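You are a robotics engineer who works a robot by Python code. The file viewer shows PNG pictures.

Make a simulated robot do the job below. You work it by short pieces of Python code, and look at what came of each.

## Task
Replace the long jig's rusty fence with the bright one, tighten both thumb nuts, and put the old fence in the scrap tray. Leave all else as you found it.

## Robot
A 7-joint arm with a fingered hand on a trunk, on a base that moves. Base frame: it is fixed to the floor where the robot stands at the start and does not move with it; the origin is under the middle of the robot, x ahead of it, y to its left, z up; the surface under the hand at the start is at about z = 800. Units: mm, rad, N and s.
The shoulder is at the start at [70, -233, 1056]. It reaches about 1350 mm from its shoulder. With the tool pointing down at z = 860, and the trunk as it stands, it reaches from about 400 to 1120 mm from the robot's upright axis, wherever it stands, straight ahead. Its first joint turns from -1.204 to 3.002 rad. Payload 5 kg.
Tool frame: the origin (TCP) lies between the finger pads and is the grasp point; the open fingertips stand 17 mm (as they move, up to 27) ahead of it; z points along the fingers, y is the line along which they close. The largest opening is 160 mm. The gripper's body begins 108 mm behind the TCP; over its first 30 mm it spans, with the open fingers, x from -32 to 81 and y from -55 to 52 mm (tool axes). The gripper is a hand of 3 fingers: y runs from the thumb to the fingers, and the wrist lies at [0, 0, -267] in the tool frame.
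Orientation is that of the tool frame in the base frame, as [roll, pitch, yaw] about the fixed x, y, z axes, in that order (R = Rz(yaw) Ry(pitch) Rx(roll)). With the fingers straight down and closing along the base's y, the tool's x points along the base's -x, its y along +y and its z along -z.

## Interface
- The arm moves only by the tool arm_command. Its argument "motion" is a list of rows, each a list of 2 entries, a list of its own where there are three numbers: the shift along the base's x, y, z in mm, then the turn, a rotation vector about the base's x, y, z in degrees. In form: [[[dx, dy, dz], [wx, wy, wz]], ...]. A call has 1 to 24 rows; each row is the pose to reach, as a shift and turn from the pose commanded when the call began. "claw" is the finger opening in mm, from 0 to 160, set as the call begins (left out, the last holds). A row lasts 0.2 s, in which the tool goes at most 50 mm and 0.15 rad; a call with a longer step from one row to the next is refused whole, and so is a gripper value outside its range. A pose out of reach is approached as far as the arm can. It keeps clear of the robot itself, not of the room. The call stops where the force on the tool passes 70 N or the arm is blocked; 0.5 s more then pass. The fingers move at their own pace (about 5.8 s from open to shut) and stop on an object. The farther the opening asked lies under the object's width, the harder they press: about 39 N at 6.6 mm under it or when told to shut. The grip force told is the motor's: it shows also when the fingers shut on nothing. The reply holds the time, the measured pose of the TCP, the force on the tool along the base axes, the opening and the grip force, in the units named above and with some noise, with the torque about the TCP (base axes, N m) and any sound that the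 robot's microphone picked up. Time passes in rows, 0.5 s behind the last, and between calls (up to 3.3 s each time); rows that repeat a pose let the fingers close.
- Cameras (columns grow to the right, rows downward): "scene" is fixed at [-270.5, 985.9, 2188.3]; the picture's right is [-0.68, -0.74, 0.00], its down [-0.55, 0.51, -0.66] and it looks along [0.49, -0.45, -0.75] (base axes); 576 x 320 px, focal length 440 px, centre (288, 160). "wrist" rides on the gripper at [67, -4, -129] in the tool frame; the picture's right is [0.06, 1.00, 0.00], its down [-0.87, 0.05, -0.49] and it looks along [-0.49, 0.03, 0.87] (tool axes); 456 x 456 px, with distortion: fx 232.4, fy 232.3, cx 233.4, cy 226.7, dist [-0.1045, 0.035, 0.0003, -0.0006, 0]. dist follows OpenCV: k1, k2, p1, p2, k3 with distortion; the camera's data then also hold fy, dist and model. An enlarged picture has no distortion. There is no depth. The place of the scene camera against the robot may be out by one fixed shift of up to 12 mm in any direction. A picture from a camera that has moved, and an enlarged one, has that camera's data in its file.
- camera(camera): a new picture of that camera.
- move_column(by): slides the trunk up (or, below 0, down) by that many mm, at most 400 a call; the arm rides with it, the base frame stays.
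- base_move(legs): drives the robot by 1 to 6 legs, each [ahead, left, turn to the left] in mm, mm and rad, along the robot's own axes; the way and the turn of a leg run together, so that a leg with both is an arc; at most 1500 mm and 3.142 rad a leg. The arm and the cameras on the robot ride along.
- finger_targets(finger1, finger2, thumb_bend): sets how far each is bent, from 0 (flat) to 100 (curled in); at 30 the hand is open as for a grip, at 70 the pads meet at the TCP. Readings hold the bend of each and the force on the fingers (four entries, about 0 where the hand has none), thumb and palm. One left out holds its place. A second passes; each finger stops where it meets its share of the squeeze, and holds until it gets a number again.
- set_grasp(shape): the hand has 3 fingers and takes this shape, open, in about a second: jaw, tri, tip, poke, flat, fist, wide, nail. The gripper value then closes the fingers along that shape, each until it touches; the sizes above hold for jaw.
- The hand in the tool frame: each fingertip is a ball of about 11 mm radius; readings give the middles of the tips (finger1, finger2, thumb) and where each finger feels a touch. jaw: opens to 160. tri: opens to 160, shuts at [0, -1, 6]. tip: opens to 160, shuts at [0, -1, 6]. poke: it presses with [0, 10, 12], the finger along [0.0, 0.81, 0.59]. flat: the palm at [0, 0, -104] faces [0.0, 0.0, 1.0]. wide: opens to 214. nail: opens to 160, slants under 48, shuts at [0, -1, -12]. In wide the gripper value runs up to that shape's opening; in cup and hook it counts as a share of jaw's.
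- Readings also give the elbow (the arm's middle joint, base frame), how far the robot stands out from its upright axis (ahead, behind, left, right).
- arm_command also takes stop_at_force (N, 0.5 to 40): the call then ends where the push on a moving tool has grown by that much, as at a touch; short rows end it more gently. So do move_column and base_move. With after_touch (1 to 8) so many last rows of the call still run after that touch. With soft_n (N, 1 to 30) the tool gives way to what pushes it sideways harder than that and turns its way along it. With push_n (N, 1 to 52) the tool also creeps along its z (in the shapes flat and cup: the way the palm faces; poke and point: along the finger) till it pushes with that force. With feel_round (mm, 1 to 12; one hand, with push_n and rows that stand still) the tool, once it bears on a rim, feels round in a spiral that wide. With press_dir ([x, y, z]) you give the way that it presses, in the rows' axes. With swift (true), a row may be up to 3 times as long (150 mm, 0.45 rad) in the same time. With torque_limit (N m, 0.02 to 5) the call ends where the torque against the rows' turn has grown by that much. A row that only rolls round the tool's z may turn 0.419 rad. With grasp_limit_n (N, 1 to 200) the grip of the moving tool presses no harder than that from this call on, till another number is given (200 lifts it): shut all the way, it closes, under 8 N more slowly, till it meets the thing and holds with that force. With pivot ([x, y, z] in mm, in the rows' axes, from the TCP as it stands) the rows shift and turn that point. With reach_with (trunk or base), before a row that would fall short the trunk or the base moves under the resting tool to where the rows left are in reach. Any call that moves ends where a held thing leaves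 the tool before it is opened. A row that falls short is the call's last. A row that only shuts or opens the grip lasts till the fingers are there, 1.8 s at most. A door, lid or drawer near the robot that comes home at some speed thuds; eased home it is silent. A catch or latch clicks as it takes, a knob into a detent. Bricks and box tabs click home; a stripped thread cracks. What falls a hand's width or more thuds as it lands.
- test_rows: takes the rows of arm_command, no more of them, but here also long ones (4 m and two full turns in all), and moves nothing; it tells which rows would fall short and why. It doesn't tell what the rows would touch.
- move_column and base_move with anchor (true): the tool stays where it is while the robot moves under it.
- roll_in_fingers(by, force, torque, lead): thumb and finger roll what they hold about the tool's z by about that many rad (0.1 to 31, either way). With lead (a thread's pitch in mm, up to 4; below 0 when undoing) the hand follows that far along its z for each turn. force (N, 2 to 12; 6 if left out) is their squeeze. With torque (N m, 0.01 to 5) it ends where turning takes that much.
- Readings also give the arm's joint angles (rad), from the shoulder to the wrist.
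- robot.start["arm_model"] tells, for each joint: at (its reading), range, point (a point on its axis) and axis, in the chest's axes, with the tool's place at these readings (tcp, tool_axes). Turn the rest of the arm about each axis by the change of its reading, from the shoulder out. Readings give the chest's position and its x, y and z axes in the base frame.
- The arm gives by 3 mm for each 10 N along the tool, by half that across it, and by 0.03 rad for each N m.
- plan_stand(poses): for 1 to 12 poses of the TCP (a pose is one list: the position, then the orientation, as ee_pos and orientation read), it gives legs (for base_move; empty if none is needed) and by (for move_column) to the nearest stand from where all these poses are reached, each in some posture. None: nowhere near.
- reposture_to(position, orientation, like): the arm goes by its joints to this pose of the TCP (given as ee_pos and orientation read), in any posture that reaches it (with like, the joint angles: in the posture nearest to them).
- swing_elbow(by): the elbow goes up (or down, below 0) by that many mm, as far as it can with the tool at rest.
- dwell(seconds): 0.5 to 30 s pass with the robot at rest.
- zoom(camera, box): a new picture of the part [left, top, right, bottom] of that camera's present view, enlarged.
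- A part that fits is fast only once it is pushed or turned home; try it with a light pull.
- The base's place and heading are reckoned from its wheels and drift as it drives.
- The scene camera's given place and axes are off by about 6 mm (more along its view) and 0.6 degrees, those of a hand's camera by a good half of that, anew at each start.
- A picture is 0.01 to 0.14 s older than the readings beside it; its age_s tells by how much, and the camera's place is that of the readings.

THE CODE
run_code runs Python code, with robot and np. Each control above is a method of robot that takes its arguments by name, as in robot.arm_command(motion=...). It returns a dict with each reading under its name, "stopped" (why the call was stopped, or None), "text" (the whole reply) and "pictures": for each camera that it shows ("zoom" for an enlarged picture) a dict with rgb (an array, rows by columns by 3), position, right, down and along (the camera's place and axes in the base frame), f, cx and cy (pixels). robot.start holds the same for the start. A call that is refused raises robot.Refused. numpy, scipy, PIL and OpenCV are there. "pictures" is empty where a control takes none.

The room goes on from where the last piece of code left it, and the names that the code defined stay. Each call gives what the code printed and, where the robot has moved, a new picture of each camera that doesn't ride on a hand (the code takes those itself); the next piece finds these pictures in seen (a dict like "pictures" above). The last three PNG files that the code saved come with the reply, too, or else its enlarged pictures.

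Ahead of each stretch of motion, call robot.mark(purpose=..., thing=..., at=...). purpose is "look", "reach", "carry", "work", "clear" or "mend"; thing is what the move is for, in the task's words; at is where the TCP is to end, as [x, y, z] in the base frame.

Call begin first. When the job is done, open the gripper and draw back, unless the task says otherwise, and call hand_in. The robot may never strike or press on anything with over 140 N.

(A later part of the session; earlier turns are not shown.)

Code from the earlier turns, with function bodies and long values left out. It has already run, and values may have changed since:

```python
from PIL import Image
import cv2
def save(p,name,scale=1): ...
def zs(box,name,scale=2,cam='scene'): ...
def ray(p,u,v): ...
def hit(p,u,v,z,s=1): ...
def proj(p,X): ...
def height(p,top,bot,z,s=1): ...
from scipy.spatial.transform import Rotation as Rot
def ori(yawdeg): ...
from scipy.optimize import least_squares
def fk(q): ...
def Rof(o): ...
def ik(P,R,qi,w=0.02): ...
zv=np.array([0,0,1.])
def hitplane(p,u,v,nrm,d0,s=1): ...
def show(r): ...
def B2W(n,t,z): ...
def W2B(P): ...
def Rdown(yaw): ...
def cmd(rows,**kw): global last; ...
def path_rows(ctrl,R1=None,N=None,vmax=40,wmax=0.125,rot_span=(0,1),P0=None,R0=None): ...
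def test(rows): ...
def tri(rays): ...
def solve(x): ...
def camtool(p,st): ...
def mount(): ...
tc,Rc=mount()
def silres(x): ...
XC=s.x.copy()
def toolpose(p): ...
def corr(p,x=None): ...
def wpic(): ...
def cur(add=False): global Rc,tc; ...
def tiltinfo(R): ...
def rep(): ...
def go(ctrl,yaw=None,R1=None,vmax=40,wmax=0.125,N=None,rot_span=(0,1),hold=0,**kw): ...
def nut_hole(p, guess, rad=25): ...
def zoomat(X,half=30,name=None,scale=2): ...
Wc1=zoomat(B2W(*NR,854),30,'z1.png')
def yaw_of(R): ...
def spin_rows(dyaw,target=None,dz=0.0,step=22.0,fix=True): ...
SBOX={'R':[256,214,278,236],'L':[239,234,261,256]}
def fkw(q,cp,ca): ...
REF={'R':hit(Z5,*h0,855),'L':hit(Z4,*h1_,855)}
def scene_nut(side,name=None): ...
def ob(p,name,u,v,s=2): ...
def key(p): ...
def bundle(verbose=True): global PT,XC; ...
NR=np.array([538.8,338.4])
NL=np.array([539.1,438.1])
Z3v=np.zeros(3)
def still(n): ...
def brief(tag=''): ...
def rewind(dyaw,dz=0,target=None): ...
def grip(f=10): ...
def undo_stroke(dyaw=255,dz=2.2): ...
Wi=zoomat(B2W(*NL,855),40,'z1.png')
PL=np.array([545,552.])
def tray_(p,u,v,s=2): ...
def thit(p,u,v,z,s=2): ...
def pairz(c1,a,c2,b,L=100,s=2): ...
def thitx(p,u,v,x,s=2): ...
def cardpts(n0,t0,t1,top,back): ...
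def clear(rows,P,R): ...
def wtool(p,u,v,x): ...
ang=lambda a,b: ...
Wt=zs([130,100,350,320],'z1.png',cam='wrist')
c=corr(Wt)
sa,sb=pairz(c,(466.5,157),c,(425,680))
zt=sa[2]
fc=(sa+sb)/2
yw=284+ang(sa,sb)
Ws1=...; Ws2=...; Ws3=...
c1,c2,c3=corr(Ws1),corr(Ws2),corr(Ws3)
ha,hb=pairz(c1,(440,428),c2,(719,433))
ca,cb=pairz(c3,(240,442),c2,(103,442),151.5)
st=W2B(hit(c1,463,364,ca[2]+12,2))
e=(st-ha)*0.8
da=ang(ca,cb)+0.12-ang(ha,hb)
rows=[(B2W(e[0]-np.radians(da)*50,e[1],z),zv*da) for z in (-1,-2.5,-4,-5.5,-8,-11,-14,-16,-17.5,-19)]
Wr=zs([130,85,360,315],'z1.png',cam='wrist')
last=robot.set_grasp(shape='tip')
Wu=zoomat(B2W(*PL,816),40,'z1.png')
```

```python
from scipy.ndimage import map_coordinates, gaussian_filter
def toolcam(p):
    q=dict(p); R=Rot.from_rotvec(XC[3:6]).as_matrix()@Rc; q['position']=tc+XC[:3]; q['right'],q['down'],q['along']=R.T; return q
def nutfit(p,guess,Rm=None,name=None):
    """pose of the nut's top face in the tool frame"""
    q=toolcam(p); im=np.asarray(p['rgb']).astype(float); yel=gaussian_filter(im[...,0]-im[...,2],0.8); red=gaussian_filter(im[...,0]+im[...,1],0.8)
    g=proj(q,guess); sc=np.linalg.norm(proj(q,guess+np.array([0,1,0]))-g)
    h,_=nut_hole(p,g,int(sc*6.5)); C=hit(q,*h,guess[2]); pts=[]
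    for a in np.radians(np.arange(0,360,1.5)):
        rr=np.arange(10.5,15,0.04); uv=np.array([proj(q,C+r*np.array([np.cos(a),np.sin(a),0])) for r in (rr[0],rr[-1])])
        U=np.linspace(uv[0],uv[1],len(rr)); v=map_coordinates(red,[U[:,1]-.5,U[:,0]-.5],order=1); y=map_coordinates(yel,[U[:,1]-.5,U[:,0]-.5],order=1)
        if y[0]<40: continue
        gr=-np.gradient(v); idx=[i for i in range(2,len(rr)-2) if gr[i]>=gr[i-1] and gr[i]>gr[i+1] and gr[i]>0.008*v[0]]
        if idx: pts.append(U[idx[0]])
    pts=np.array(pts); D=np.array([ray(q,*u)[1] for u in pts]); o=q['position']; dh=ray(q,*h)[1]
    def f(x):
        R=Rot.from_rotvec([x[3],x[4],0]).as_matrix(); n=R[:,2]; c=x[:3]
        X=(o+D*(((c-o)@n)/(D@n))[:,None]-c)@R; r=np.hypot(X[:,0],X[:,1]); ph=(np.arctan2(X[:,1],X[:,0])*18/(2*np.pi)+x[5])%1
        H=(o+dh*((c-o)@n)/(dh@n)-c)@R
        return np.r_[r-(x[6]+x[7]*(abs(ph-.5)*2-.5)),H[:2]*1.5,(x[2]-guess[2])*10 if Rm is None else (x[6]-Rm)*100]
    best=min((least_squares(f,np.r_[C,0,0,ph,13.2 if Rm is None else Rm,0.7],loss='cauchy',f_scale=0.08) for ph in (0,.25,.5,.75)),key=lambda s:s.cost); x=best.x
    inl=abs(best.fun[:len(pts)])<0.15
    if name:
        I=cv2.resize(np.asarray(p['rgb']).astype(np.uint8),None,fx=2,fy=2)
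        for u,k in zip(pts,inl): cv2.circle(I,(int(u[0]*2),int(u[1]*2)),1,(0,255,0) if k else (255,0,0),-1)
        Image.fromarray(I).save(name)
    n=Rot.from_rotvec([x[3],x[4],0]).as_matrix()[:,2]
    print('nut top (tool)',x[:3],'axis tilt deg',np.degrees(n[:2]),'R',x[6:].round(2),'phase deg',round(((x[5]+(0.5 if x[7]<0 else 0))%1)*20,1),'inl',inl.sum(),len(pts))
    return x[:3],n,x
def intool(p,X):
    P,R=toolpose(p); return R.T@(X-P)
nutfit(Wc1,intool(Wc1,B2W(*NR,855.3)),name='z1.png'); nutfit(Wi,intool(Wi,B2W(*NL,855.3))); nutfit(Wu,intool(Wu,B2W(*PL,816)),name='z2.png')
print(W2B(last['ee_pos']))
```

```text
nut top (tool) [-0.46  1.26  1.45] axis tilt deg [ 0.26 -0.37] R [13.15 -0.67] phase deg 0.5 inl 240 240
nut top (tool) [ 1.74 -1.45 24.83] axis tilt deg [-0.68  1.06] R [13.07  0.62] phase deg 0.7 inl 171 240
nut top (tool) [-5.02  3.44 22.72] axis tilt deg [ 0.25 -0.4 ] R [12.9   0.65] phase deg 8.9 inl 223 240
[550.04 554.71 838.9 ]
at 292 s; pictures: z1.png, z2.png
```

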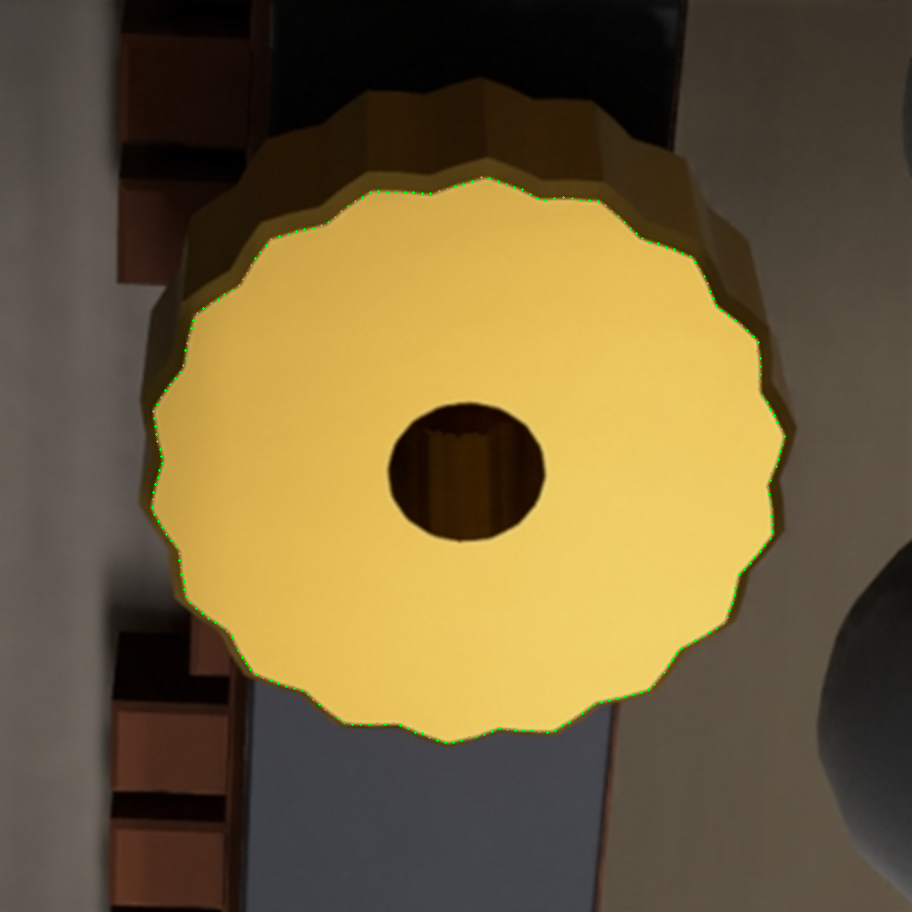

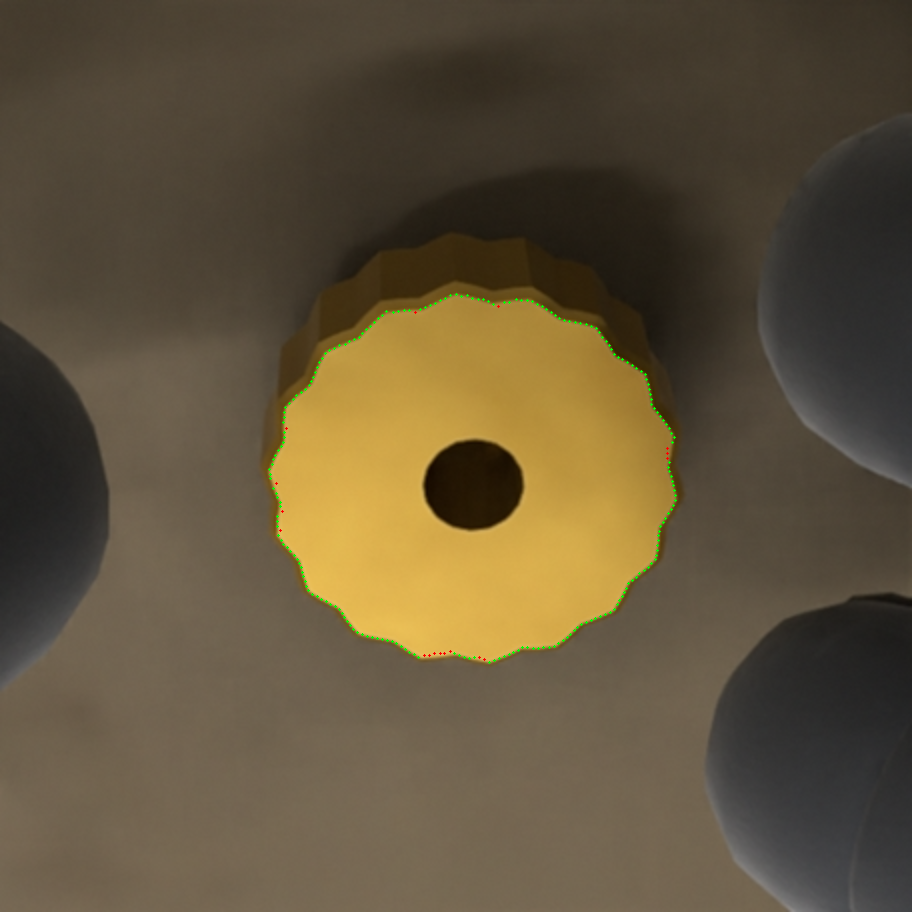

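```python
def nutfit(p,guess,Rm=None,name=None):
    q=toolcam(p); im=np.asarray(p['rgb']).astype(float); yel=gaussian_filter(im[...,0]-im[...,2],0.8); red=gaussian_filter(im[...,0]+im[...,1],0.8)
    guess=np.array(guess,float); g=proj(q,guess); sc=np.linalg.norm(proj(q,guess+np.array([0,1,0]))-g)
    h,_=nut_hole(p,g,int(sc*6.5)); C=hit(q,*h,guess[2]); pts=[]
    for a in np.radians(np.arange(0,360,1.5)):
        rr=np.arange(10.5,15,0.04); uv=np.array([proj(q,C+r*np.array([np.cos(a),np.sin(a),0])) for r in (rr[0],rr[-1])])
        U=np.linspace(uv[0],uv[1],len(rr)); v=gaussian_filter(map_coordinates(red,[U[:,1]-.5,U[:,0]-.5],order=1),2); y=map_coordinates(yel,[U[:,1]-.5,U[:,0]-.5],order=1)
        if y[0]<40: continue
        gr=-np.gradient(v); idx=[i for i in range(2,len(rr)-2) if gr[i]>=gr[max(0,i-6):i+7].max() and gr[i]>0.008*v[0]]
        if idx: pts.append(U[idx[0]])
    pts=np.array(pts); D=np.array([ray(q,*u)[1] for u in pts]); o=q['position']; dh=ray(q,*h)[1]
    def f(x):
        R=Rot.from_rotvec([x[3],x[4],0]).as_matrix(); n=R[:,2]; c=x[:3]
        X=(o+D*(((c-o)@n)/(D@n))[:,None]-c)@R; r=np.hypot(X[:,0],X[:,1]); ph=(np.arctan2(X[:,1],X[:,0])*18/(2*np.pi)+x[5])%1
        H=(o+dh*((c-o)@n)/(dh@n)-c)@R
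        return np.r_[r-(x[6]+0.67*(abs(ph-.5)*2-.5)),H[:2]*1.5,(x[2]-guess[2])*10 if Rm is None else (x[6]-Rm)*100]
    best=min((least_squares(f,np.r_[C,0,0,ph,13.15],loss='soft_l1',f_scale=0.05) for ph in (0,.25,.5,.75)),key=lambda s:s.cost)
    best=least_squares(f,best.x,loss='cauchy',f_scale=0.08); x=best.x
    inl=abs(best.fun[:len(pts)])<0.15
    if name:
        I=cv2.resize(np.asarray(p['rgb']).astype(np.uint8),None,fx=2,fy=2)
        for u,k in zip(pts,inl): cv2.circle(I,(int(u[0]*2),int(u[1]*2)),1,(0,255,0) if k else (255,0,0),-1)
        Image.fromarray(I).save(name)
    n=Rot.from_rotvec([x[3],x[4],0]).as_matrix()[:,2]
    print('nut top (tool)',x[:3],'axis tilt deg',np.degrees(n[:2]),'R',x[6].round(2),'phase deg',round((x[5]%1)*20,1),'inl',inl.sum(),len(pts))
    return x[:3],n,x
nutfit(Wc1,intool(Wc1,B2W(*NR,855.1)))
C,n,x=nutfit(Wu,intool(Wu,B2W(*PL,815.2)))
P,R=cur(); d=R@np.array([C[0],C[1]-2.0,C[2]-4.6]); print(W2B(d))
cmd([(d*np.array([min(1,1.7*s),min(1,1.7*s),s]),Z3v) for s in (0.2,0.45,0.7,0.87,0.96,1)],stop_at_force=3); rep(); print(last.get('touch'))
def handnut(name='z1.png',z=4.5):
    p=robot.zoom(camera='wrist',box=[195,180,275,260])['pictures']['zoom']; return nutfit(p,[0,1.7,z],Rm=13.16,name=name)
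C,n,x=handnut()
```

```text
nut top (tool) [-0.56  1.28  1.65] axis tilt deg [ 0.27 -0.35] R 13.17 phase deg 0.5 inl 240 240
nut top (tool) [-5.4   3.49 23.52] axis tilt deg [ 0.24 -0.48] R 12.97 phase deg 8.9 inl 240 240
[ -5.66  -0.27 -18.9 ]
TCP [542.86 552.27 821.98] yaw 359.91 z-axis(n,t) [-0.14 -0.37] | stop None t 293.4 F [0.  0.  0.5] T [-0.01 -0.02  0.03] gap 36.5 grip 0.1 [0.0, 0.1, 0.1, 0.0, 0.0, 0.0] [[15.4, 27.8, 6.2], [-14.3, 28.8, 6.0], [0.5, -30.2, 4.6]] q7 -1.011
None
nut top (tool) [-0.86  2.06  8.01] axis tilt deg [ 0.13 -0.38] R 13.16 phase deg 9.0 inl 240 240
at 293 s; pictures: scene, z1.png
```

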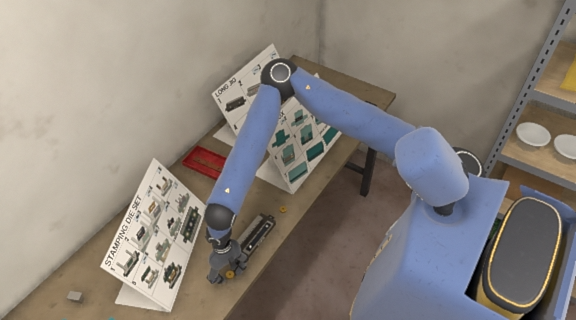

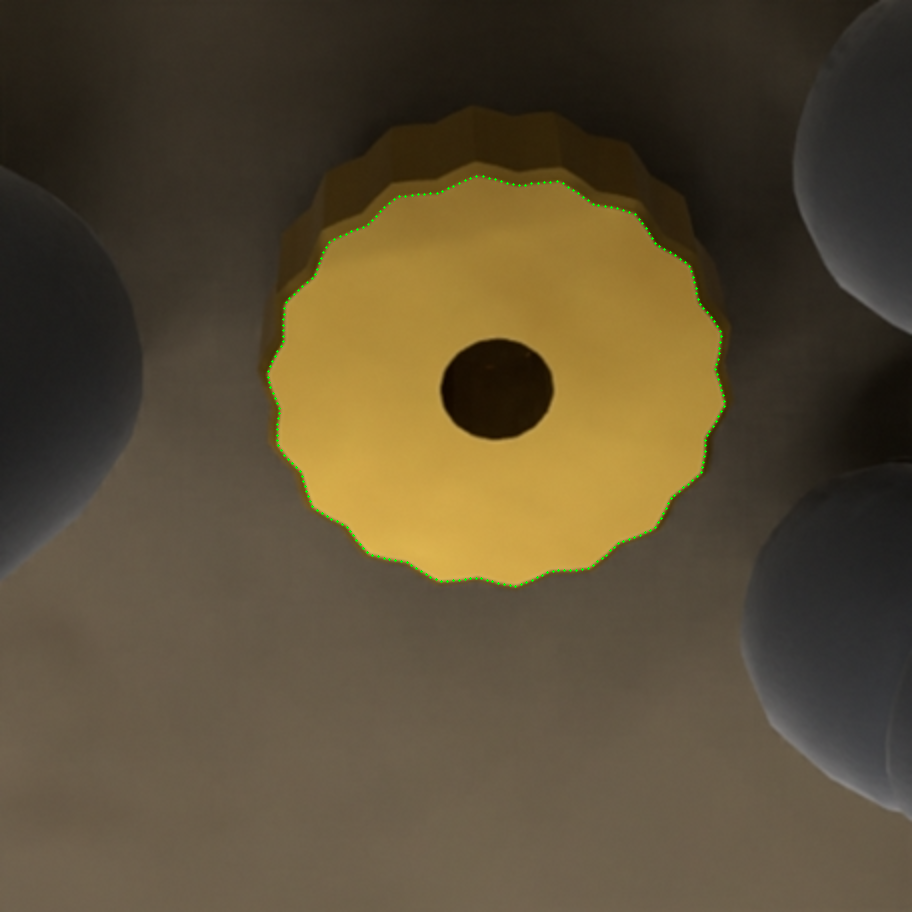

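```python
print(W2B(last['ee_pos']))
P,R=cur(); d=R@np.array([-0.6,0,0])
cmd([(d+zv*z,Z3v) for z in (-1.2,-2.4,-3.4,-4.2,-5)],stop_at_force=2); rep(); print(last.get('touch')); handnut()
cmd(still(6),claw=10,grasp_limit_n=10); rep(); print(last.get('touch')); C,n,x=handnut('z2.png')
robot.mark(purpose='carry',thing='left thumb nut',at=list(B2W(*NL,865)))
cmd([(zv*z,Z3v) for z in (1,3,7,14,22,28)]); rep(); print(last.get('touch')); C,n,x=handnut()
```

```text
[544.26 553.47 820.9 ]
TCP [542.28 554.05 818.88] yaw 359.96 z-axis(n,t) [-0.12 -0.31] | stop stopped in row 4: the force on the tool changed by as much as was asked; the commanded pose now lies on the row's line, as far along as the tool got t 294.7 F [ 0.58 -0.56 -0.1 ] T [-0.    0.03 -0.02] gap 36.5 grip 0.0 [0.0, 0.1, 0.0, 0.0, 0.0, 0.0] [[15.4, 27.8, 6.2], [-14.3, 28.8, 6.0], [0.5, -30.2, 4.6]] q7 -1.009
None
nut top (tool) [0.22 2.01 5.47] axis tilt deg [ 0.17 -0.42] R 13.16 phase deg 9.0 inl 240 240
TCP [542.26 554.08 818.78] yaw 359.96 z-axis(n,t) [-0.13 -0.3 ] | stop None t 296.4 F [ 0.36 -0.61 -0.6 ] T [-0.   -0.02  0.04] gap 18.0 grip 10.3 [4.5, 3.7, 0.0, 0.0, 8.0, 0.0] [[15.1, 19.2, 6.7], [-15.1, 18.9, 5.7], [0.7, -20.4, 4.7]] q7 -1.009
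[[9.1, 12.1, 5.9], [-10.1, 12.0, 5.9], [-0.9, -11.1, 5.0]]
nut top (tool) [-0.03  2.83  5.27] axis tilt deg [-0.89 -1.7 ] R 13.16 phase deg 10.3 inl 168 240
TCP [541.29 552.41 848.34] yaw 359.96 z-axis(n,t) [ 0.01 -0.22] | stop None t 298.0 F [ 0.22 -1.6  -1.4 ] T [ 0.02  0.03 -0.06] gap 18.0 grip 10.6 [4.6, 3.7, 0.0, 0.0, 8.0, 0.1] [[15.1, 19.2, 6.7], [-15.1, 18.9, 5.7], [0.7, -20.4, 4.7]] q7 -1.004
[[9.5, 13.3, 6.5], [-9.8, 12.6, 6.0], [-0.8, -11.3, 4.8]]
nut top (tool) [-0.04  2.83  5.34] axis tilt deg [-0.84 -1.85] R 13.16 phase deg 10.3 inl 167 240
at 298 s; pictures: scene, z2.png, z1.png
```

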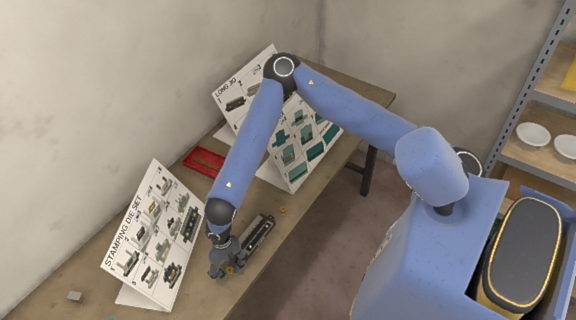

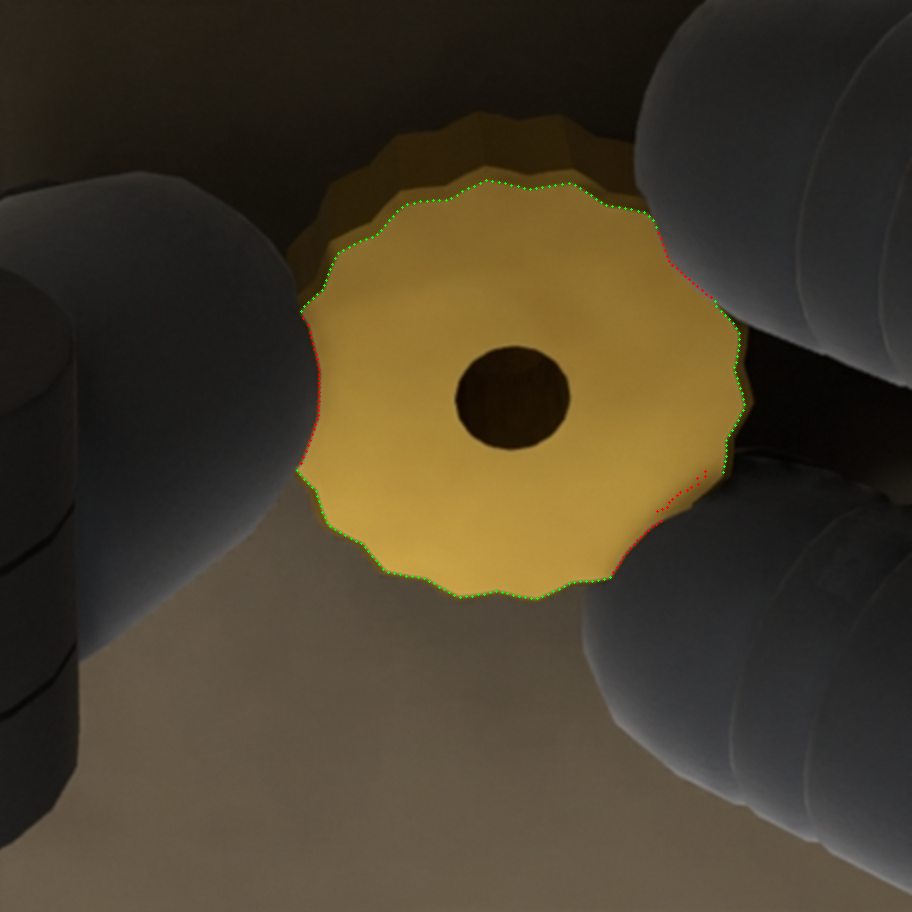

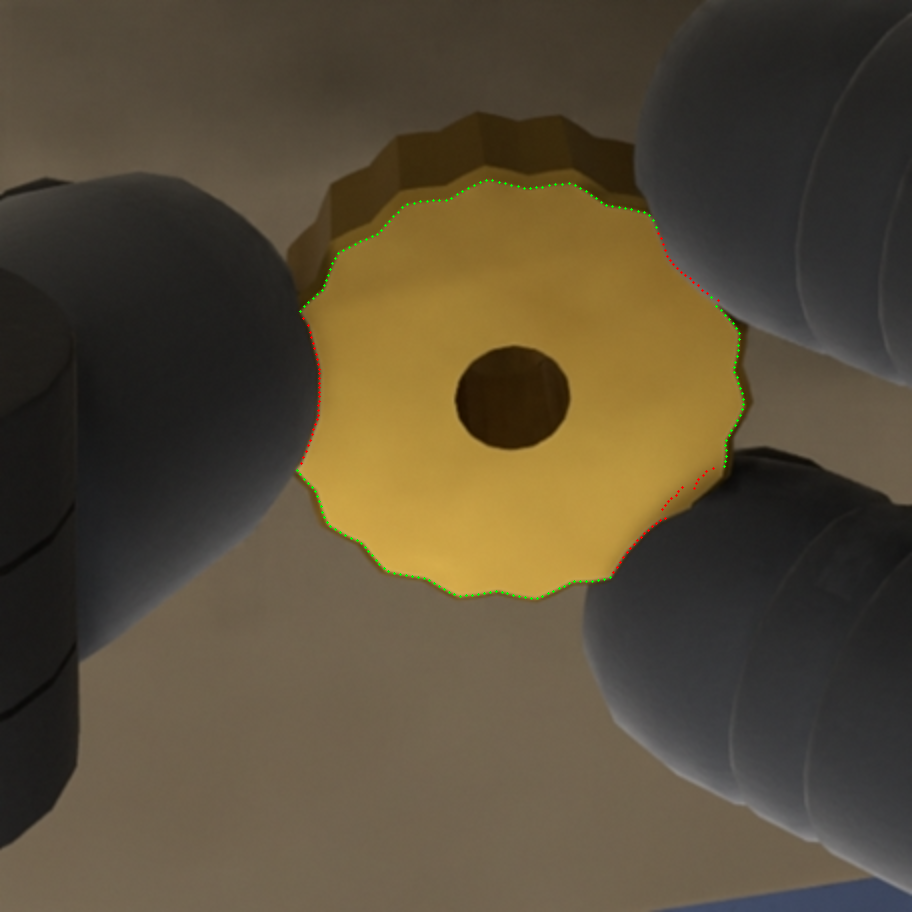

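```python
c=corr(Wr); a,b=pairz(c,(442,230),c,(397.5,786)); print(a,b)
LM={k:W2B(hit(c,u,v,a[2]-dz,2))-b for k,(u,v,dz) in {'barfar':(351,828,5),'barnear':(437,829.5,5),'combfar':(122,825,12),'combnear':(193,827,12),'fencefar':(346.5,839,12),'fencenear':(438,841,12)}.items()}; print(LM)
LMR={k:W2B(hit(c,u,v,a[2]-dz,2))-a for k,(u,v,dz) in {'barfar':(377,99,5),'barnear':(513,108,5),'fencefar':(378,10,12),'fencenear':(528,20,12)}.items()}; print(LMR)
SL=np.array([538.2,438.1,844.3]); SR=np.array([538.2,338.1,844.3])
off=W2B(Rdown(85)@np.array([-0.2,2.4,0])); T=SL[:2]-off[:2]; print(T)
go([(541,545,900),(T[0],T[1]+20,905),(*T,895),(*T,871)],yaw=85,vmax=20,wmax=0.12,rot_span=(0,0.92))
C,n,x=handnut('z3.png'); Wv=zs([170,110,370,310],'z1.png',cam='wrist'); print(scene_nut('L','z2.png'))
```

```text
[537.97 338.74 845.32] [537.98 438.74 845.32]
{'barfar': array([ 8.58, 16.9 , -5.  ]), 'barnear': array([-9.  , 16.13, -5.  ]), 'combfar': array([ 58.01,  26.69, -12.  ]), 'combnear': array([ 42.77,  26.25, -12.  ]), 'fencefar': array([  9.62,  27.62, -12.  ]), 'fencenear': array([-10.29,  26.87, -12.  ])}
{'barfar': array([  9.59, -14.77,  -5.  ]), 'barnear': array([ -8.22, -14.89,  -5.  ]), 'fencefar': array([ 10.18, -24.92, -12.  ]), 'fencenear': array([ -9.66, -25.09, -12.  ])}
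[536.   439.07]
TCP [538.58 440.13 868.29] yaw 84.68 z-axis(n,t) [0.02 0.35] | stop None t 301.5 F [ 0.99  0.27 -0.2 ] T [ 0.01 -0.   -0.01] gap 18.0 grip 10.2 [4.8, 3.6, 0.1, 0.0, 8.2, 0.1] [[15.1, 19.2, 6.7], [-15.1, 18.9, 5.7], [0.7, -20.4, 4.7]] q7 -2.473
nut top (tool) [0.41 2.75 5.22] axis tilt deg [-6.2  -2.03] R 13.16 phase deg 9.8 inl 123 217
(862.94, 2.89, 489)
at 302 s; pictures: scene, z3.png, z1.png, z2.png
```

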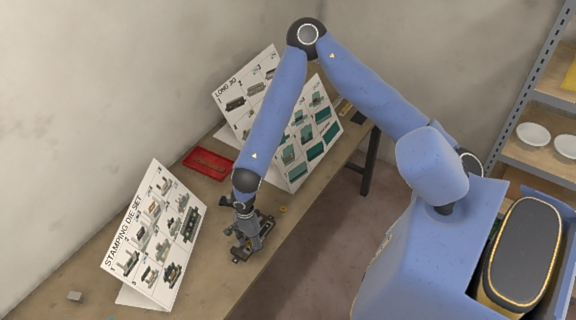

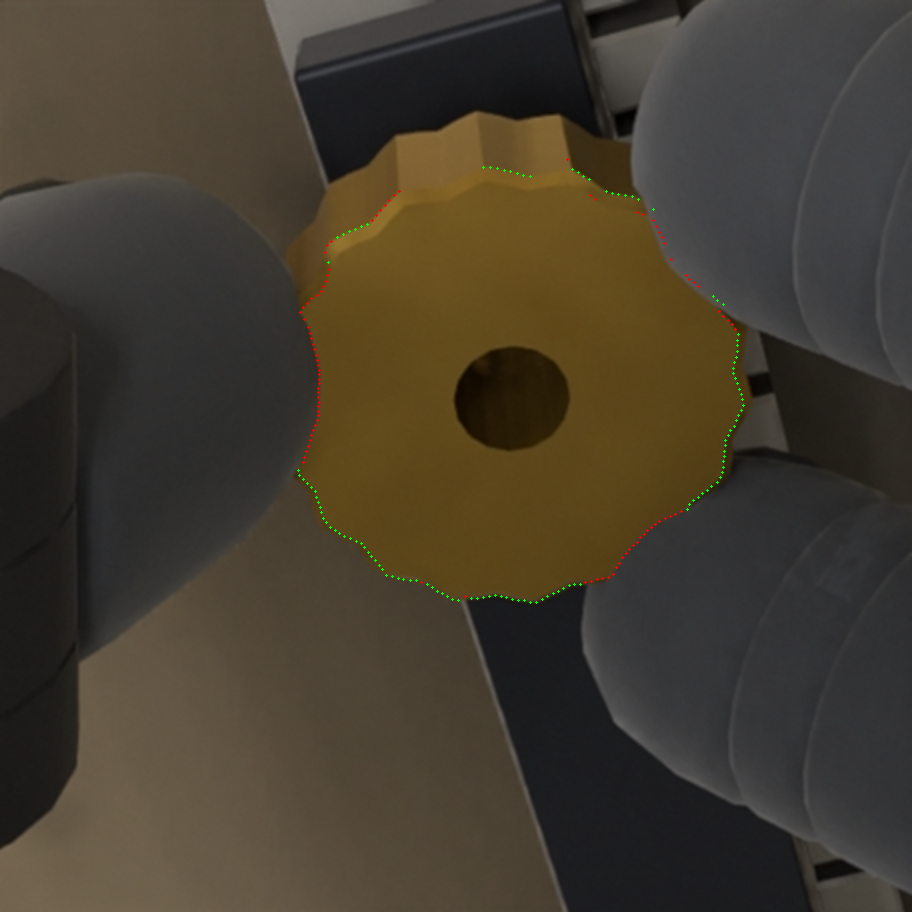

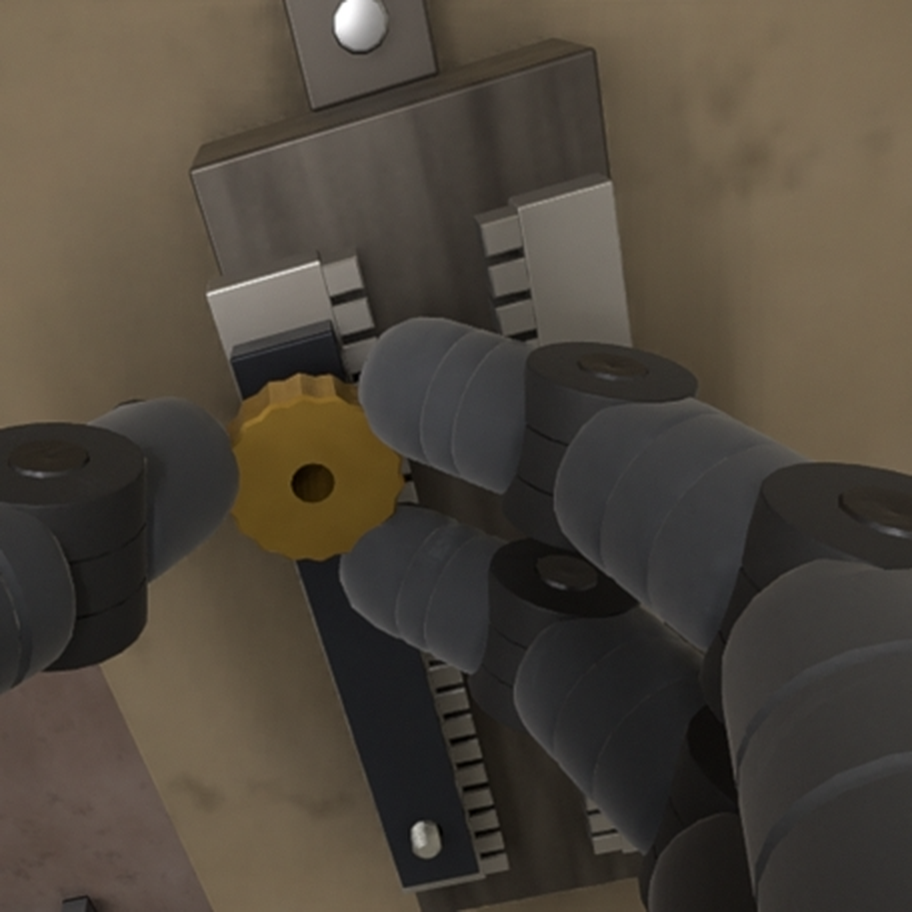

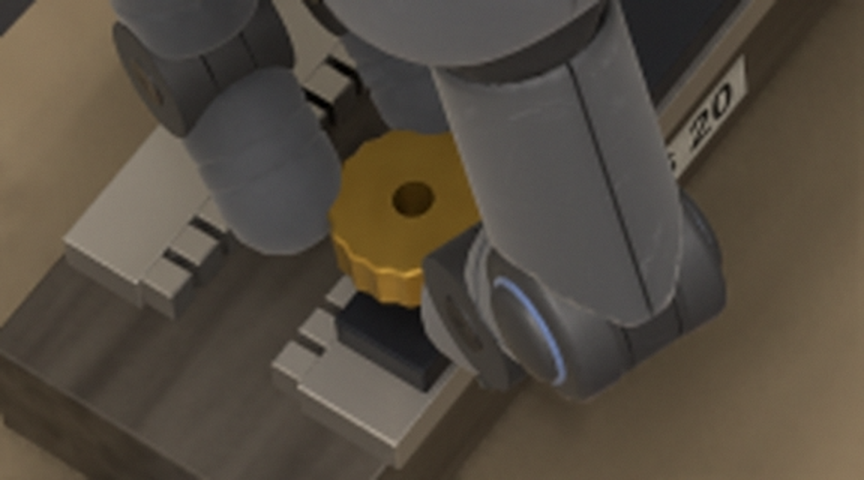

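```python
c=corr(Wv)
obs=[((612,181),(58.0,25.75,-12)),((516,207),(42.8,25.75,-12)),((423,842),(0,-100,0)),((231,361),(-8.9,15.9,-5)),((337,336),(8.8,16.0,-5)),((206,294),(-10.3,26.2,-12)),((320,263),(9.7,26.2,-12))]
def locate(c,obs,S0):
    def f(x):
        Rz=Rot.from_euler('z',x[3]).as_matrix()
        return np.concatenate([proj(c,B2W(*(x[:3]+Rz@np.array(o))))*2-uv for uv,o in obs])
    s=least_squares(f,np.r_[S0,0]); print('stud',s.x[:3],np.degrees(s.x[3]),s.fun); return s.x[:3]
S_=locate(c,obs,SL); P,R=toolpose(Wv)
nb=W2B(P+R@np.array([-0.3,2.4,21.3])); print('nut bottom',nb,'err',S_-nb)
# scene check
p=robot.zoom(camera='scene',box=SBOX['L'])['pictures']['zoom']; h,_=nut_hole(p,(412/1.5,199/1.5),26)
top=W2B(P+R@np.array([-0.04,2.83,5.3])); print('top rel',top-S_,'scene',W2B(hit(p,*h,855+top[2]-(S_[2]+10.8))-REF['L']))
```

```text
stud [540.13 436.35 840.67] -0.21563551873992148 [-3.05  2.34  0.32  2.32  2.82  3.9   1.13 -1.05 -4.07 -3.96  2.38 -1.05  1.3  -1.76]
nut bottom [540.75 439.18 846.99] err [-0.62 -2.83 -6.32]
top rel [ 1.11  2.84 22.32] scene [ 0.67  3.59 11.52]
at 302 s; pictures: 454_zoom.png
```

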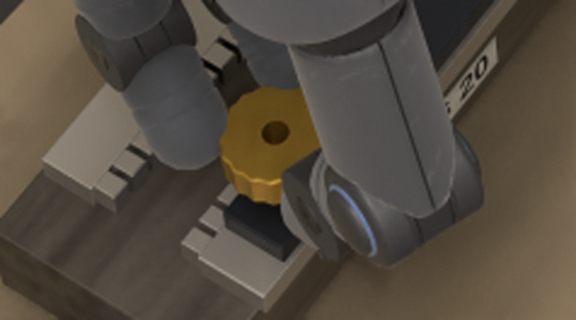

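```python
print(W2B(last['ee_pos']))
Wv1=zoomat(B2W(566,462,833),50,'z1.png'); Wv2=zoomat(B2W(*SR),18,'z2.png')
```

```text
[536.02 441.44 869.1 ]
at 302 s; pictures: z1.png, z2.png
```

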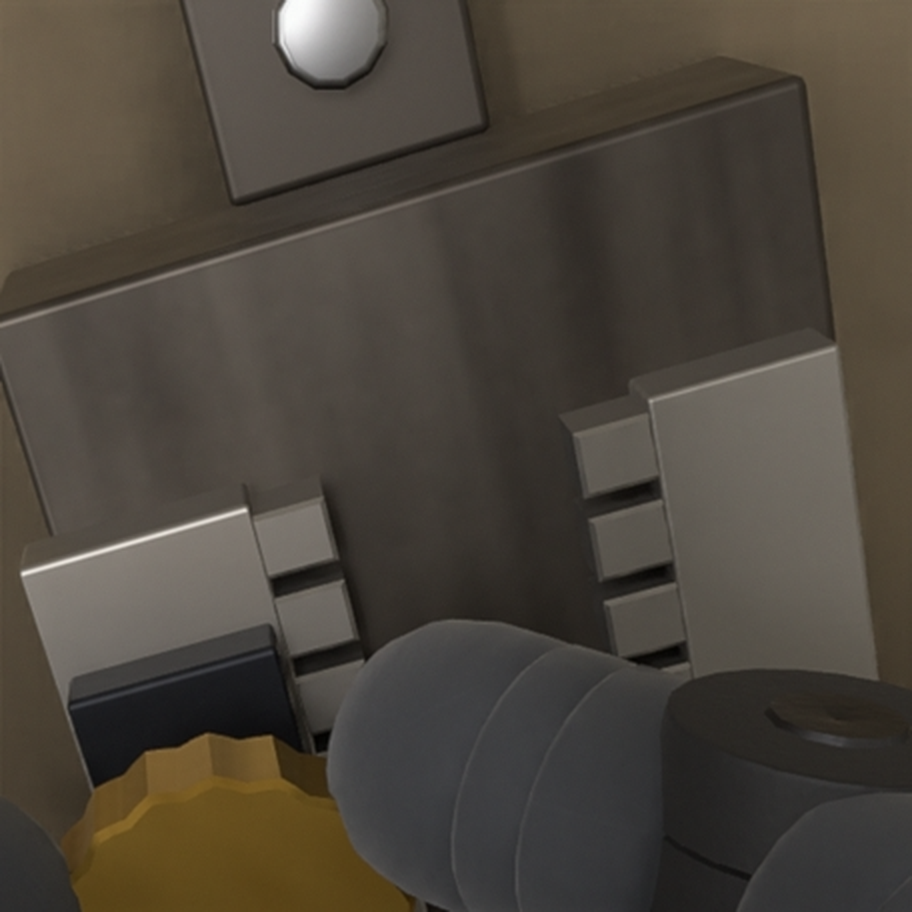

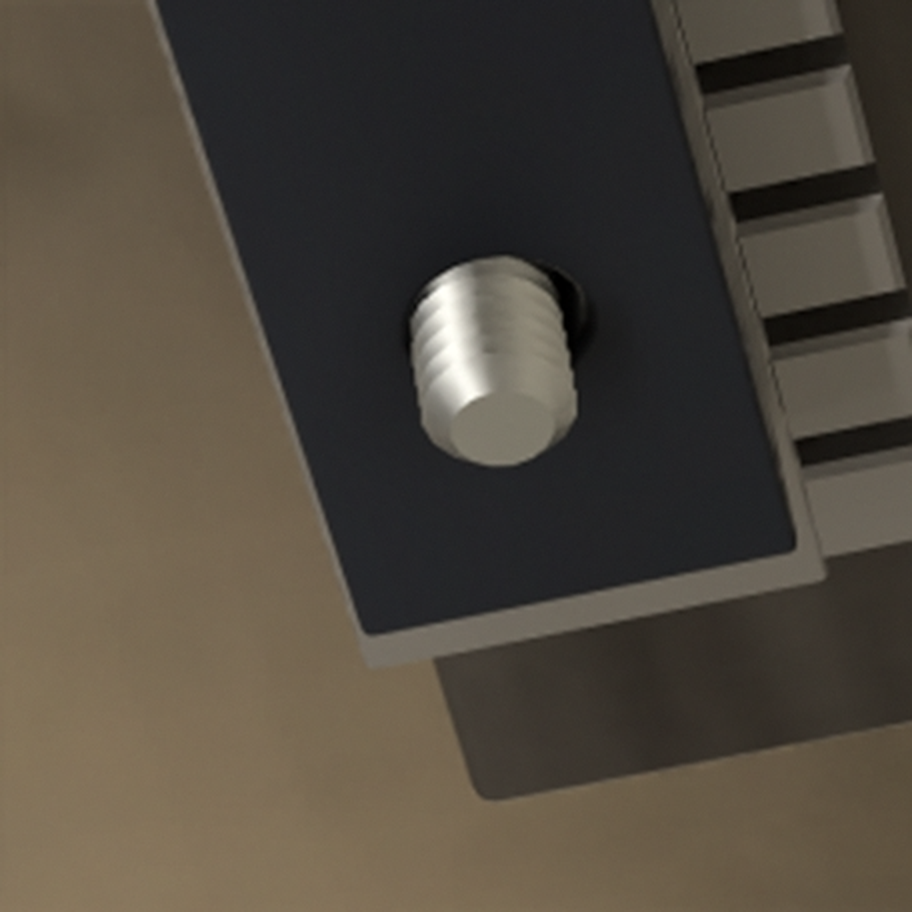

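```python
c=corr(Wt); print([W2B(hit(c,u,v,805.89,2)) for u,v in [(412,36),(537,45),(379,737),(463,740)]])
c1,c2=corr(Wv1),corr(Wv2)
fa,fb=pairz(c2,(368,668),c1,(21,572),151.2); fa2,fb2=pairz(c2,(828,579),c1,(247,508),151.2); print('fence',fa,fb,fa2,fb2)
ba,bb=pairz(c2,(364,636),c1,(68,707),131.3); ba2,bb2=pairz(c2,(798,549),c1,(276,647),131.3); print('bar',ba,bb,ba2,bb2)
zb=(fa[2]+fa2[2]+14+ba[2]+ba2[2])/4; print(zb)
print('hole R',W2B(hit(c2,500,325,zb,2)),[W2B(hit(c2,502,430,zb+h,2)) for h in (5,5.5,6)])
print('comb',W2B(hit(c1,837,346,zb-7,2)),W2B(hit(c1,649,401,zb-7,2)),'nut bottom',nb)
```

```text
[array([680.29, 349.22, 805.89]), array([662.5 , 349.2 , 805.89]), array([679.86, 480.6 , 805.89]), array([661.98, 480.41, 805.89])]
fence [530.4  311.92 831.  ] [529.96 463.12 831.  ] [550.21 311.92 831.11] [549.57 463.12 831.11]
bar [531.65 321.67 837.87] [531.23 452.97 837.87] [549.55 321.97 838.1 ] [549.17 453.27 838.1 ]
838.0190654122165
hole R [540.57 337.33 838.02] [array([539.95, 337.08, 843.02]), array([540.  , 337.62, 843.52]), array([540.04, 338.16, 844.02])]
comb [598.05 462.63 831.02] [582.95 462.51 831.02] nut bottom [540.75 439.18 846.99]
at 302 s; pictures: none, as the robot has not moved
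```

```python
e=np.array([-1.0,-2.15])
cmd([(B2W(*(e*s),z),Z3v) for s,z in ((0.5,-0.5),(1,-1.5),(1,-2.5),(1,-3.5),(1,-4.5),(1,-5.3),(1,-6.1),(1,-6.9),(1,-7.7))],stop_at_force=3.5); rep(); print(last['text'])
print(scene_nut('L','z2.png')); C,n,x=handnut('z3.png')
```

```text
TCP [536.32 438.27 864.27] yaw 84.65 z-axis(n,t) [0.09 0.26] | stop stopped in row 7: the force on the tool changed by as much as was asked; the commanded pose now lies on the row's line, as far along as the tool got t 303.5 F [ 2.04  1.55 -1.5 ] T [-0.01 -0.08  0.01] gap 18.0 grip 9.7 [6.2, 3.7, 0.0, 0.0, 7.2, 0.1] [[15.1, 19.2, 6.7], [-15.1, 18.9, 5.7], [0.7, -20.4, 4.7]] q7 -2.47
clock: 303.5
ee_pos: [412.2, 554.5, 863.8]
orientation: [-3.139, -0.006, 1.478]
force: [1.6, 2.0, -1.5]
ft_torque: [0.01, -0.08, 0.01]
finger_gap: 18.0
gripper_force: 9.7
shape: tip
bend: [66.0, 66.0, 65.0]
finger forces: [6.2, 3.7, 0.0, 0.0, 7.2, 0.1]
fingertips: [[15.1, 19.2, 6.7], [-15.1, 18.9, 5.7], [0.7, -20.4, 4.7]]
touch: [[8.3, 12.8, 8.0], [-10.2, 11.7, 6.2], [-1.4, -10.7, 3.8]]
joint angles: [2.093, 0.079, -2.199, 2.072, -0.833, 0.201, -2.47]
elbow: [482.8, 230.5, 1497.7]
joints allow a turn about the tool's z of: [5.585, -0.524]
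trunk travel left (down, up): [-626.0, 314.0]
robot x, y, heading: [-125.6, 328.7, 0.253]
stands out: [661.0, 280.0, 280.0, 347.0]
chest position: [-120.9, 328.2, 1235.9]
chest axes: [[0.9693, 0.2457, -0.0047], [-0.2457, 0.9694, 0.0015], [0.005, -0.0003, 1.0]]
stops so far: 1, the hardest at 76 N
stopped in row 7: the force on the tool changed by as much as was asked; the commanded pose now lies on the row's line, as far along as the tool got
(859.15, 0.25, 491)
nut top (tool) [0.74 2.74 5.1 ] axis tilt deg [-4.95  0.15] R 13.16 phase deg 10.0 inl 115 219
at 303 s; pictures: scene, z2.png, z3.png
```

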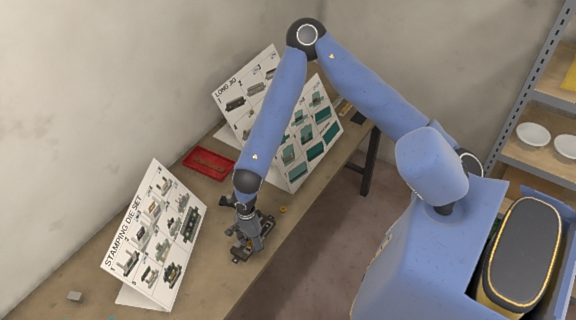

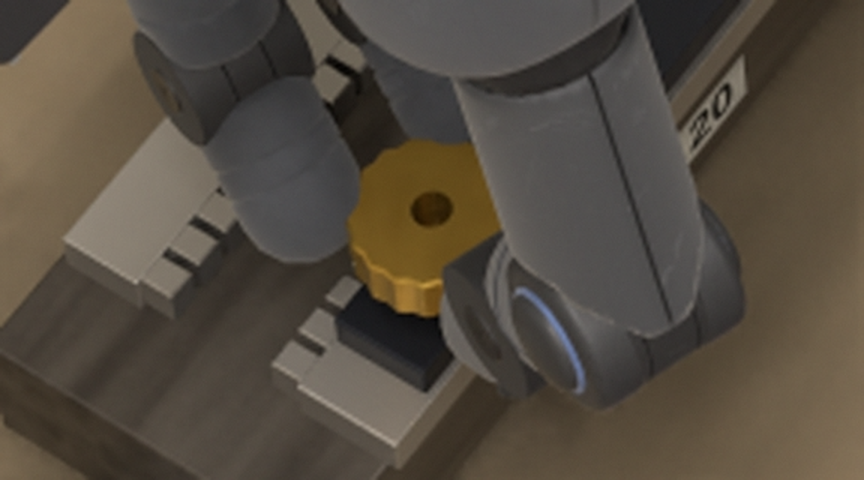

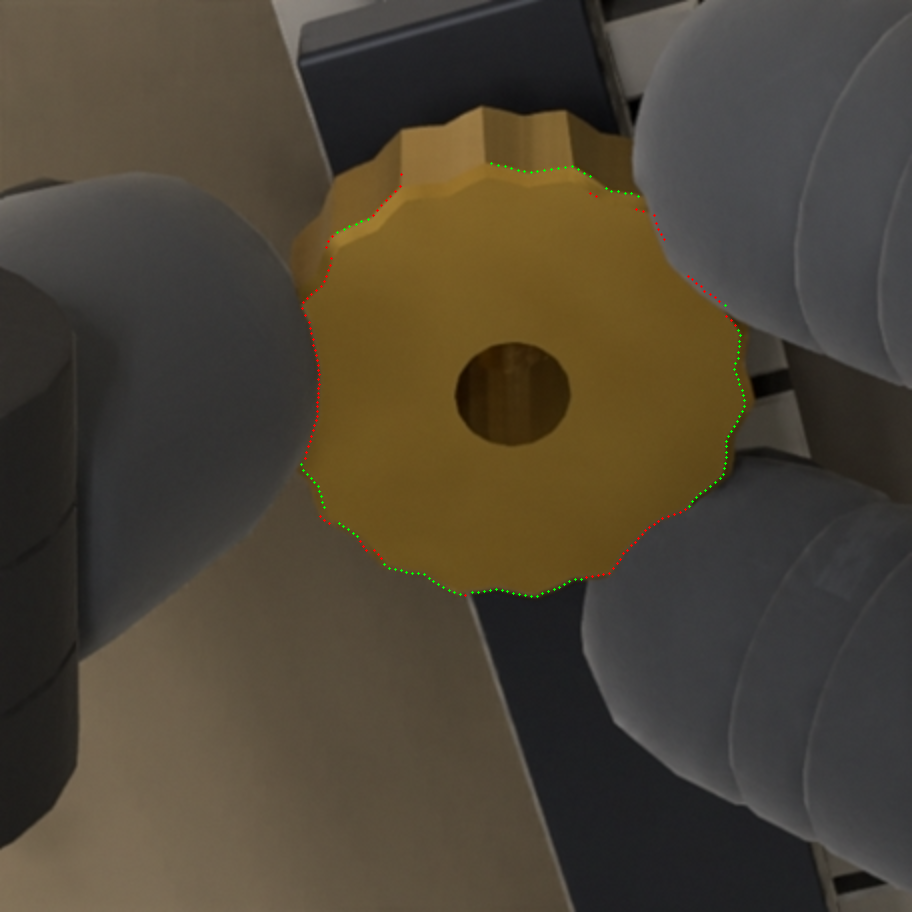

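```python
def orbit_rows(dyaw,offt,dz_end,pre=(0,0,0),step=12,slow_start=(3,8,15)):
    P,R=cur(); o=R@np.array([offt[0],offt[1],0]); a=abs(dyaw); sg=np.sign(dyaw)
    n=int(np.ceil((a-slow_start[-1]-6)/step)); ang=list(slow_start)+list(np.linspace(slow_start[-1],a-6,n+1)[1:])+[a]
    rows=[]
    for i,g in enumerate(ang):
        Rr=Rot.from_rotvec(zv*np.radians(sg*g)); f=min(1,(i+1)/2)
        rows.append((B2W(*pre)*f+o-Rr.apply(o)+zv*dz_end*g/a,zv*sg*g))
    return rows
robot.mark(purpose='work',thing='left thumb nut',at=list(B2W(*NL,861)))
rows=orbit_rows(-280,(0,2.0),-0.8,pre=(0.6,0.45,-1.3),step=13); print(len(rows))
try:
    cmd(rows,stop_at_force=12,torque_limit=0.2); rep(); print(last.get('touch'))
except robot.Refused as ex: print('refused',ex)
print(scene_nut('L','z2.png')); C,n,x=handnut('z3.png')
```

```text
24
TCP [537.28 435.72 863.34] yaw 164.92 z-axis(n,t) [-0.12  0.04] | stop None t 308.7 F [-0.8  -4.03  0.2 ] T [-0.02 -0.03 -0.01] gap 17.2 grip 10.5 [5.3, 3.2, 0.0, 0.1, 9.7, 0.1] [[15.2, 17.9, 6.4], [-15.1, 18.9, 5.7], [0.2, -21.3, 5.1]] q7 2.321
[[9.4, 12.0, 5.5], [-10.1, 11.0, 5.5], [-0.4, -11.6, 4.8]]
(858.29, 0.24, 511)
nut top (tool) [-0.04  2.14  5.84] axis tilt deg [-5.17 -1.81] R 13.16 phase deg 12.1 inl 121 239
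at 309 s; pictures: scene, z2.png, z3.png
```

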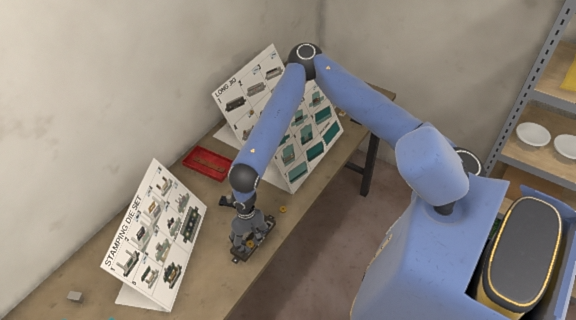

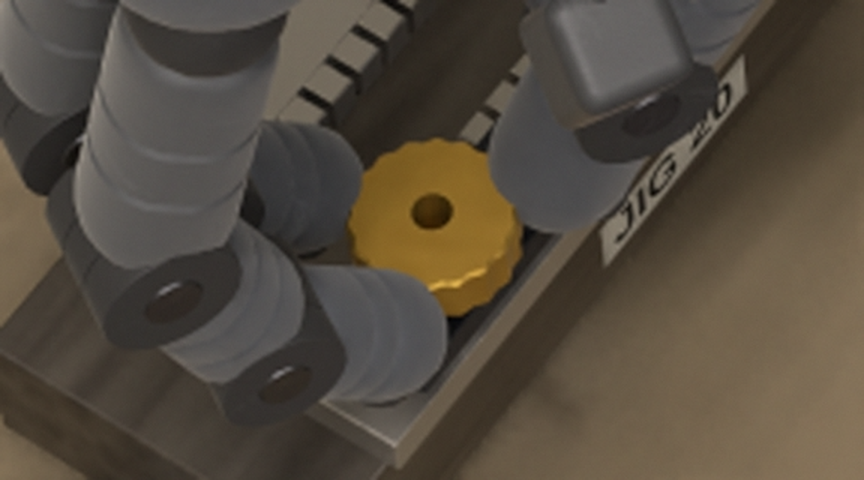

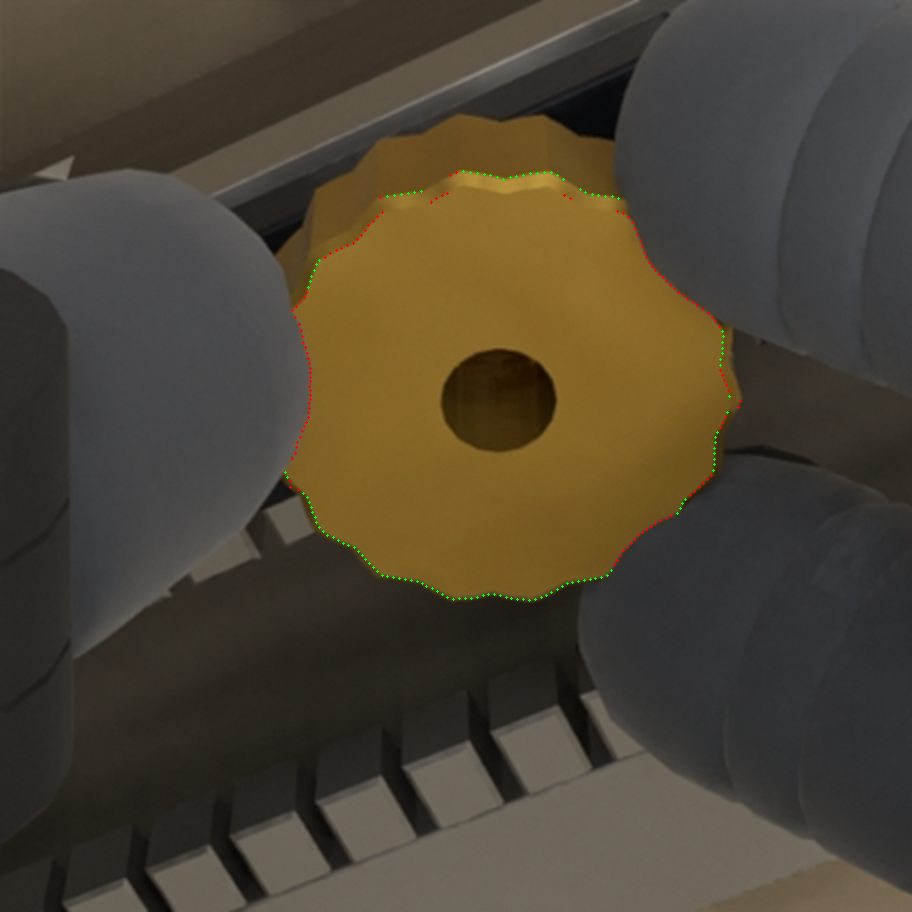

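```python
def rewind2(dyaw,sh):
    rows=spin_rows(dyaw,step=17,fix=False); n=len(rows)
    rows=[(np.array(sh)*min(1,(i+1)/4),b) for i,(a,b) in enumerate(rows)]
    cmd(still(3)+rows,claw=35,stop_at_force=8); brief('rewind')
def do_stroke(dyaw=-280,tl=0.12,step=15):
    cmd(spin_rows(dyaw,dz=dyaw/360,step=step,fix=False),stop_at_force=14,torque_limit=tl)
    r=last; print('stroke TCP',W2B(cur()[0]),W2B(r['ee_pos']),'stop',r['stopped'],'F',W2B(r['force']),'Tz',r['ft_torque'][2],r['finger forces'],'q7',r['joint angles'][6])
P,R=cur(); sh=R@np.array([0,0.9,0])+zv*-1.4
for i in range(3):
    rewind2(280,sh); print(scene_nut('L')); grip(); do_stroke(); m=scene_nut('L','z2.png'); print(m); sh=zv*0.8
    if last['stopped']: break
C,n,x=handnut('z3.png')
```

```text
rewind TCP [538.68 437.27 860.63] stop None t 314.5 F [ 0.51  0.39 -0.5 ] Tz 0.01 gap 34.8 [0.0, 0.1, 0.0, 0.0, 0.0, 0.0] q7 -2.457 
(858.38, 0.26, 486)
grip TCP [537.32 437.14 862.21] stop None t 316.0 F [-2.27  1.16 -0.09] Tz 0.0 gap 19.5 [2.9, 1.7, 0.0, 0.0, 8.5, 0.0] q7 -2.456 
stroke TCP [537.9  436.7  860.03] [538.18 436.47 858.8 ] stop None F [-1.02 -2.43 -0.5 ] Tz 0.02 [3.8, 3.5, 0.1, 0.0, 7.6, 0.0] q7 2.32
(857.54, 0.24, 512)
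rewind TCP [538.77 435.02 861.32] stop None t 326.4 F [0.85 0.1  0.8 ] Tz 0.01 gap 34.5 [0.1, 0.0, 0.0, 0.0, 0.0, 0.1] q7 -2.461 
(857.37, 0.28, 456)
grip TCP [537.2  435.47 860.04] stop None t 328.0 F [-2.44  0.74  0.11] Tz 0.0 gap 21.7 [2.9, 1.1, 0.1, 0.0, 8.0, 0.1] q7 -2.459 
stroke TCP [538.85 436.45 860.26] [538.06 435.16 859.6 ] stop None F [ 1.53 -4.19  2.  ] Tz 0.02 [3.7, 3.7, 0.0, 0.0, 9.7, 0.0] q7 2.316
(856.83, 0.2, 506)
rewind TCP [539.97 437.45 860.49] stop None t 339.3 F [ 0.63  0.46 -0.4 ] Tz -0.01 gap 34.8 [0.0, 0.0, 0.0, 0.0, 0.1, 0.1] q7 -2.461 
(856.72, 0.2, 485)
grip TCP [539.37 437.4  859.83] stop None t 340.8 F [-1.94  0.54 -0.03] Tz 0.01 gap 21.2 [2.7, 2.2, 0.0, 0.0, 7.8, 0.1] q7 -2.463 
stroke TCP [538.54 436.88 860.28] [538.3  437.37 860.4 ] stop None F [ 0.92 -2.5  -0.7 ] Tz 0.01 [4.1, 3.7, 0.1, 0.0, 8.0, 0.0] q7 2.325
(856.12, 0.25, 491)
nut top (tool) [-0.19  1.33  4.48] axis tilt deg [-0.9  -0.16] R 13.16 phase deg 3.1 inl 146 240
at 346 s; pictures: scene, z2.png, z3.png
```

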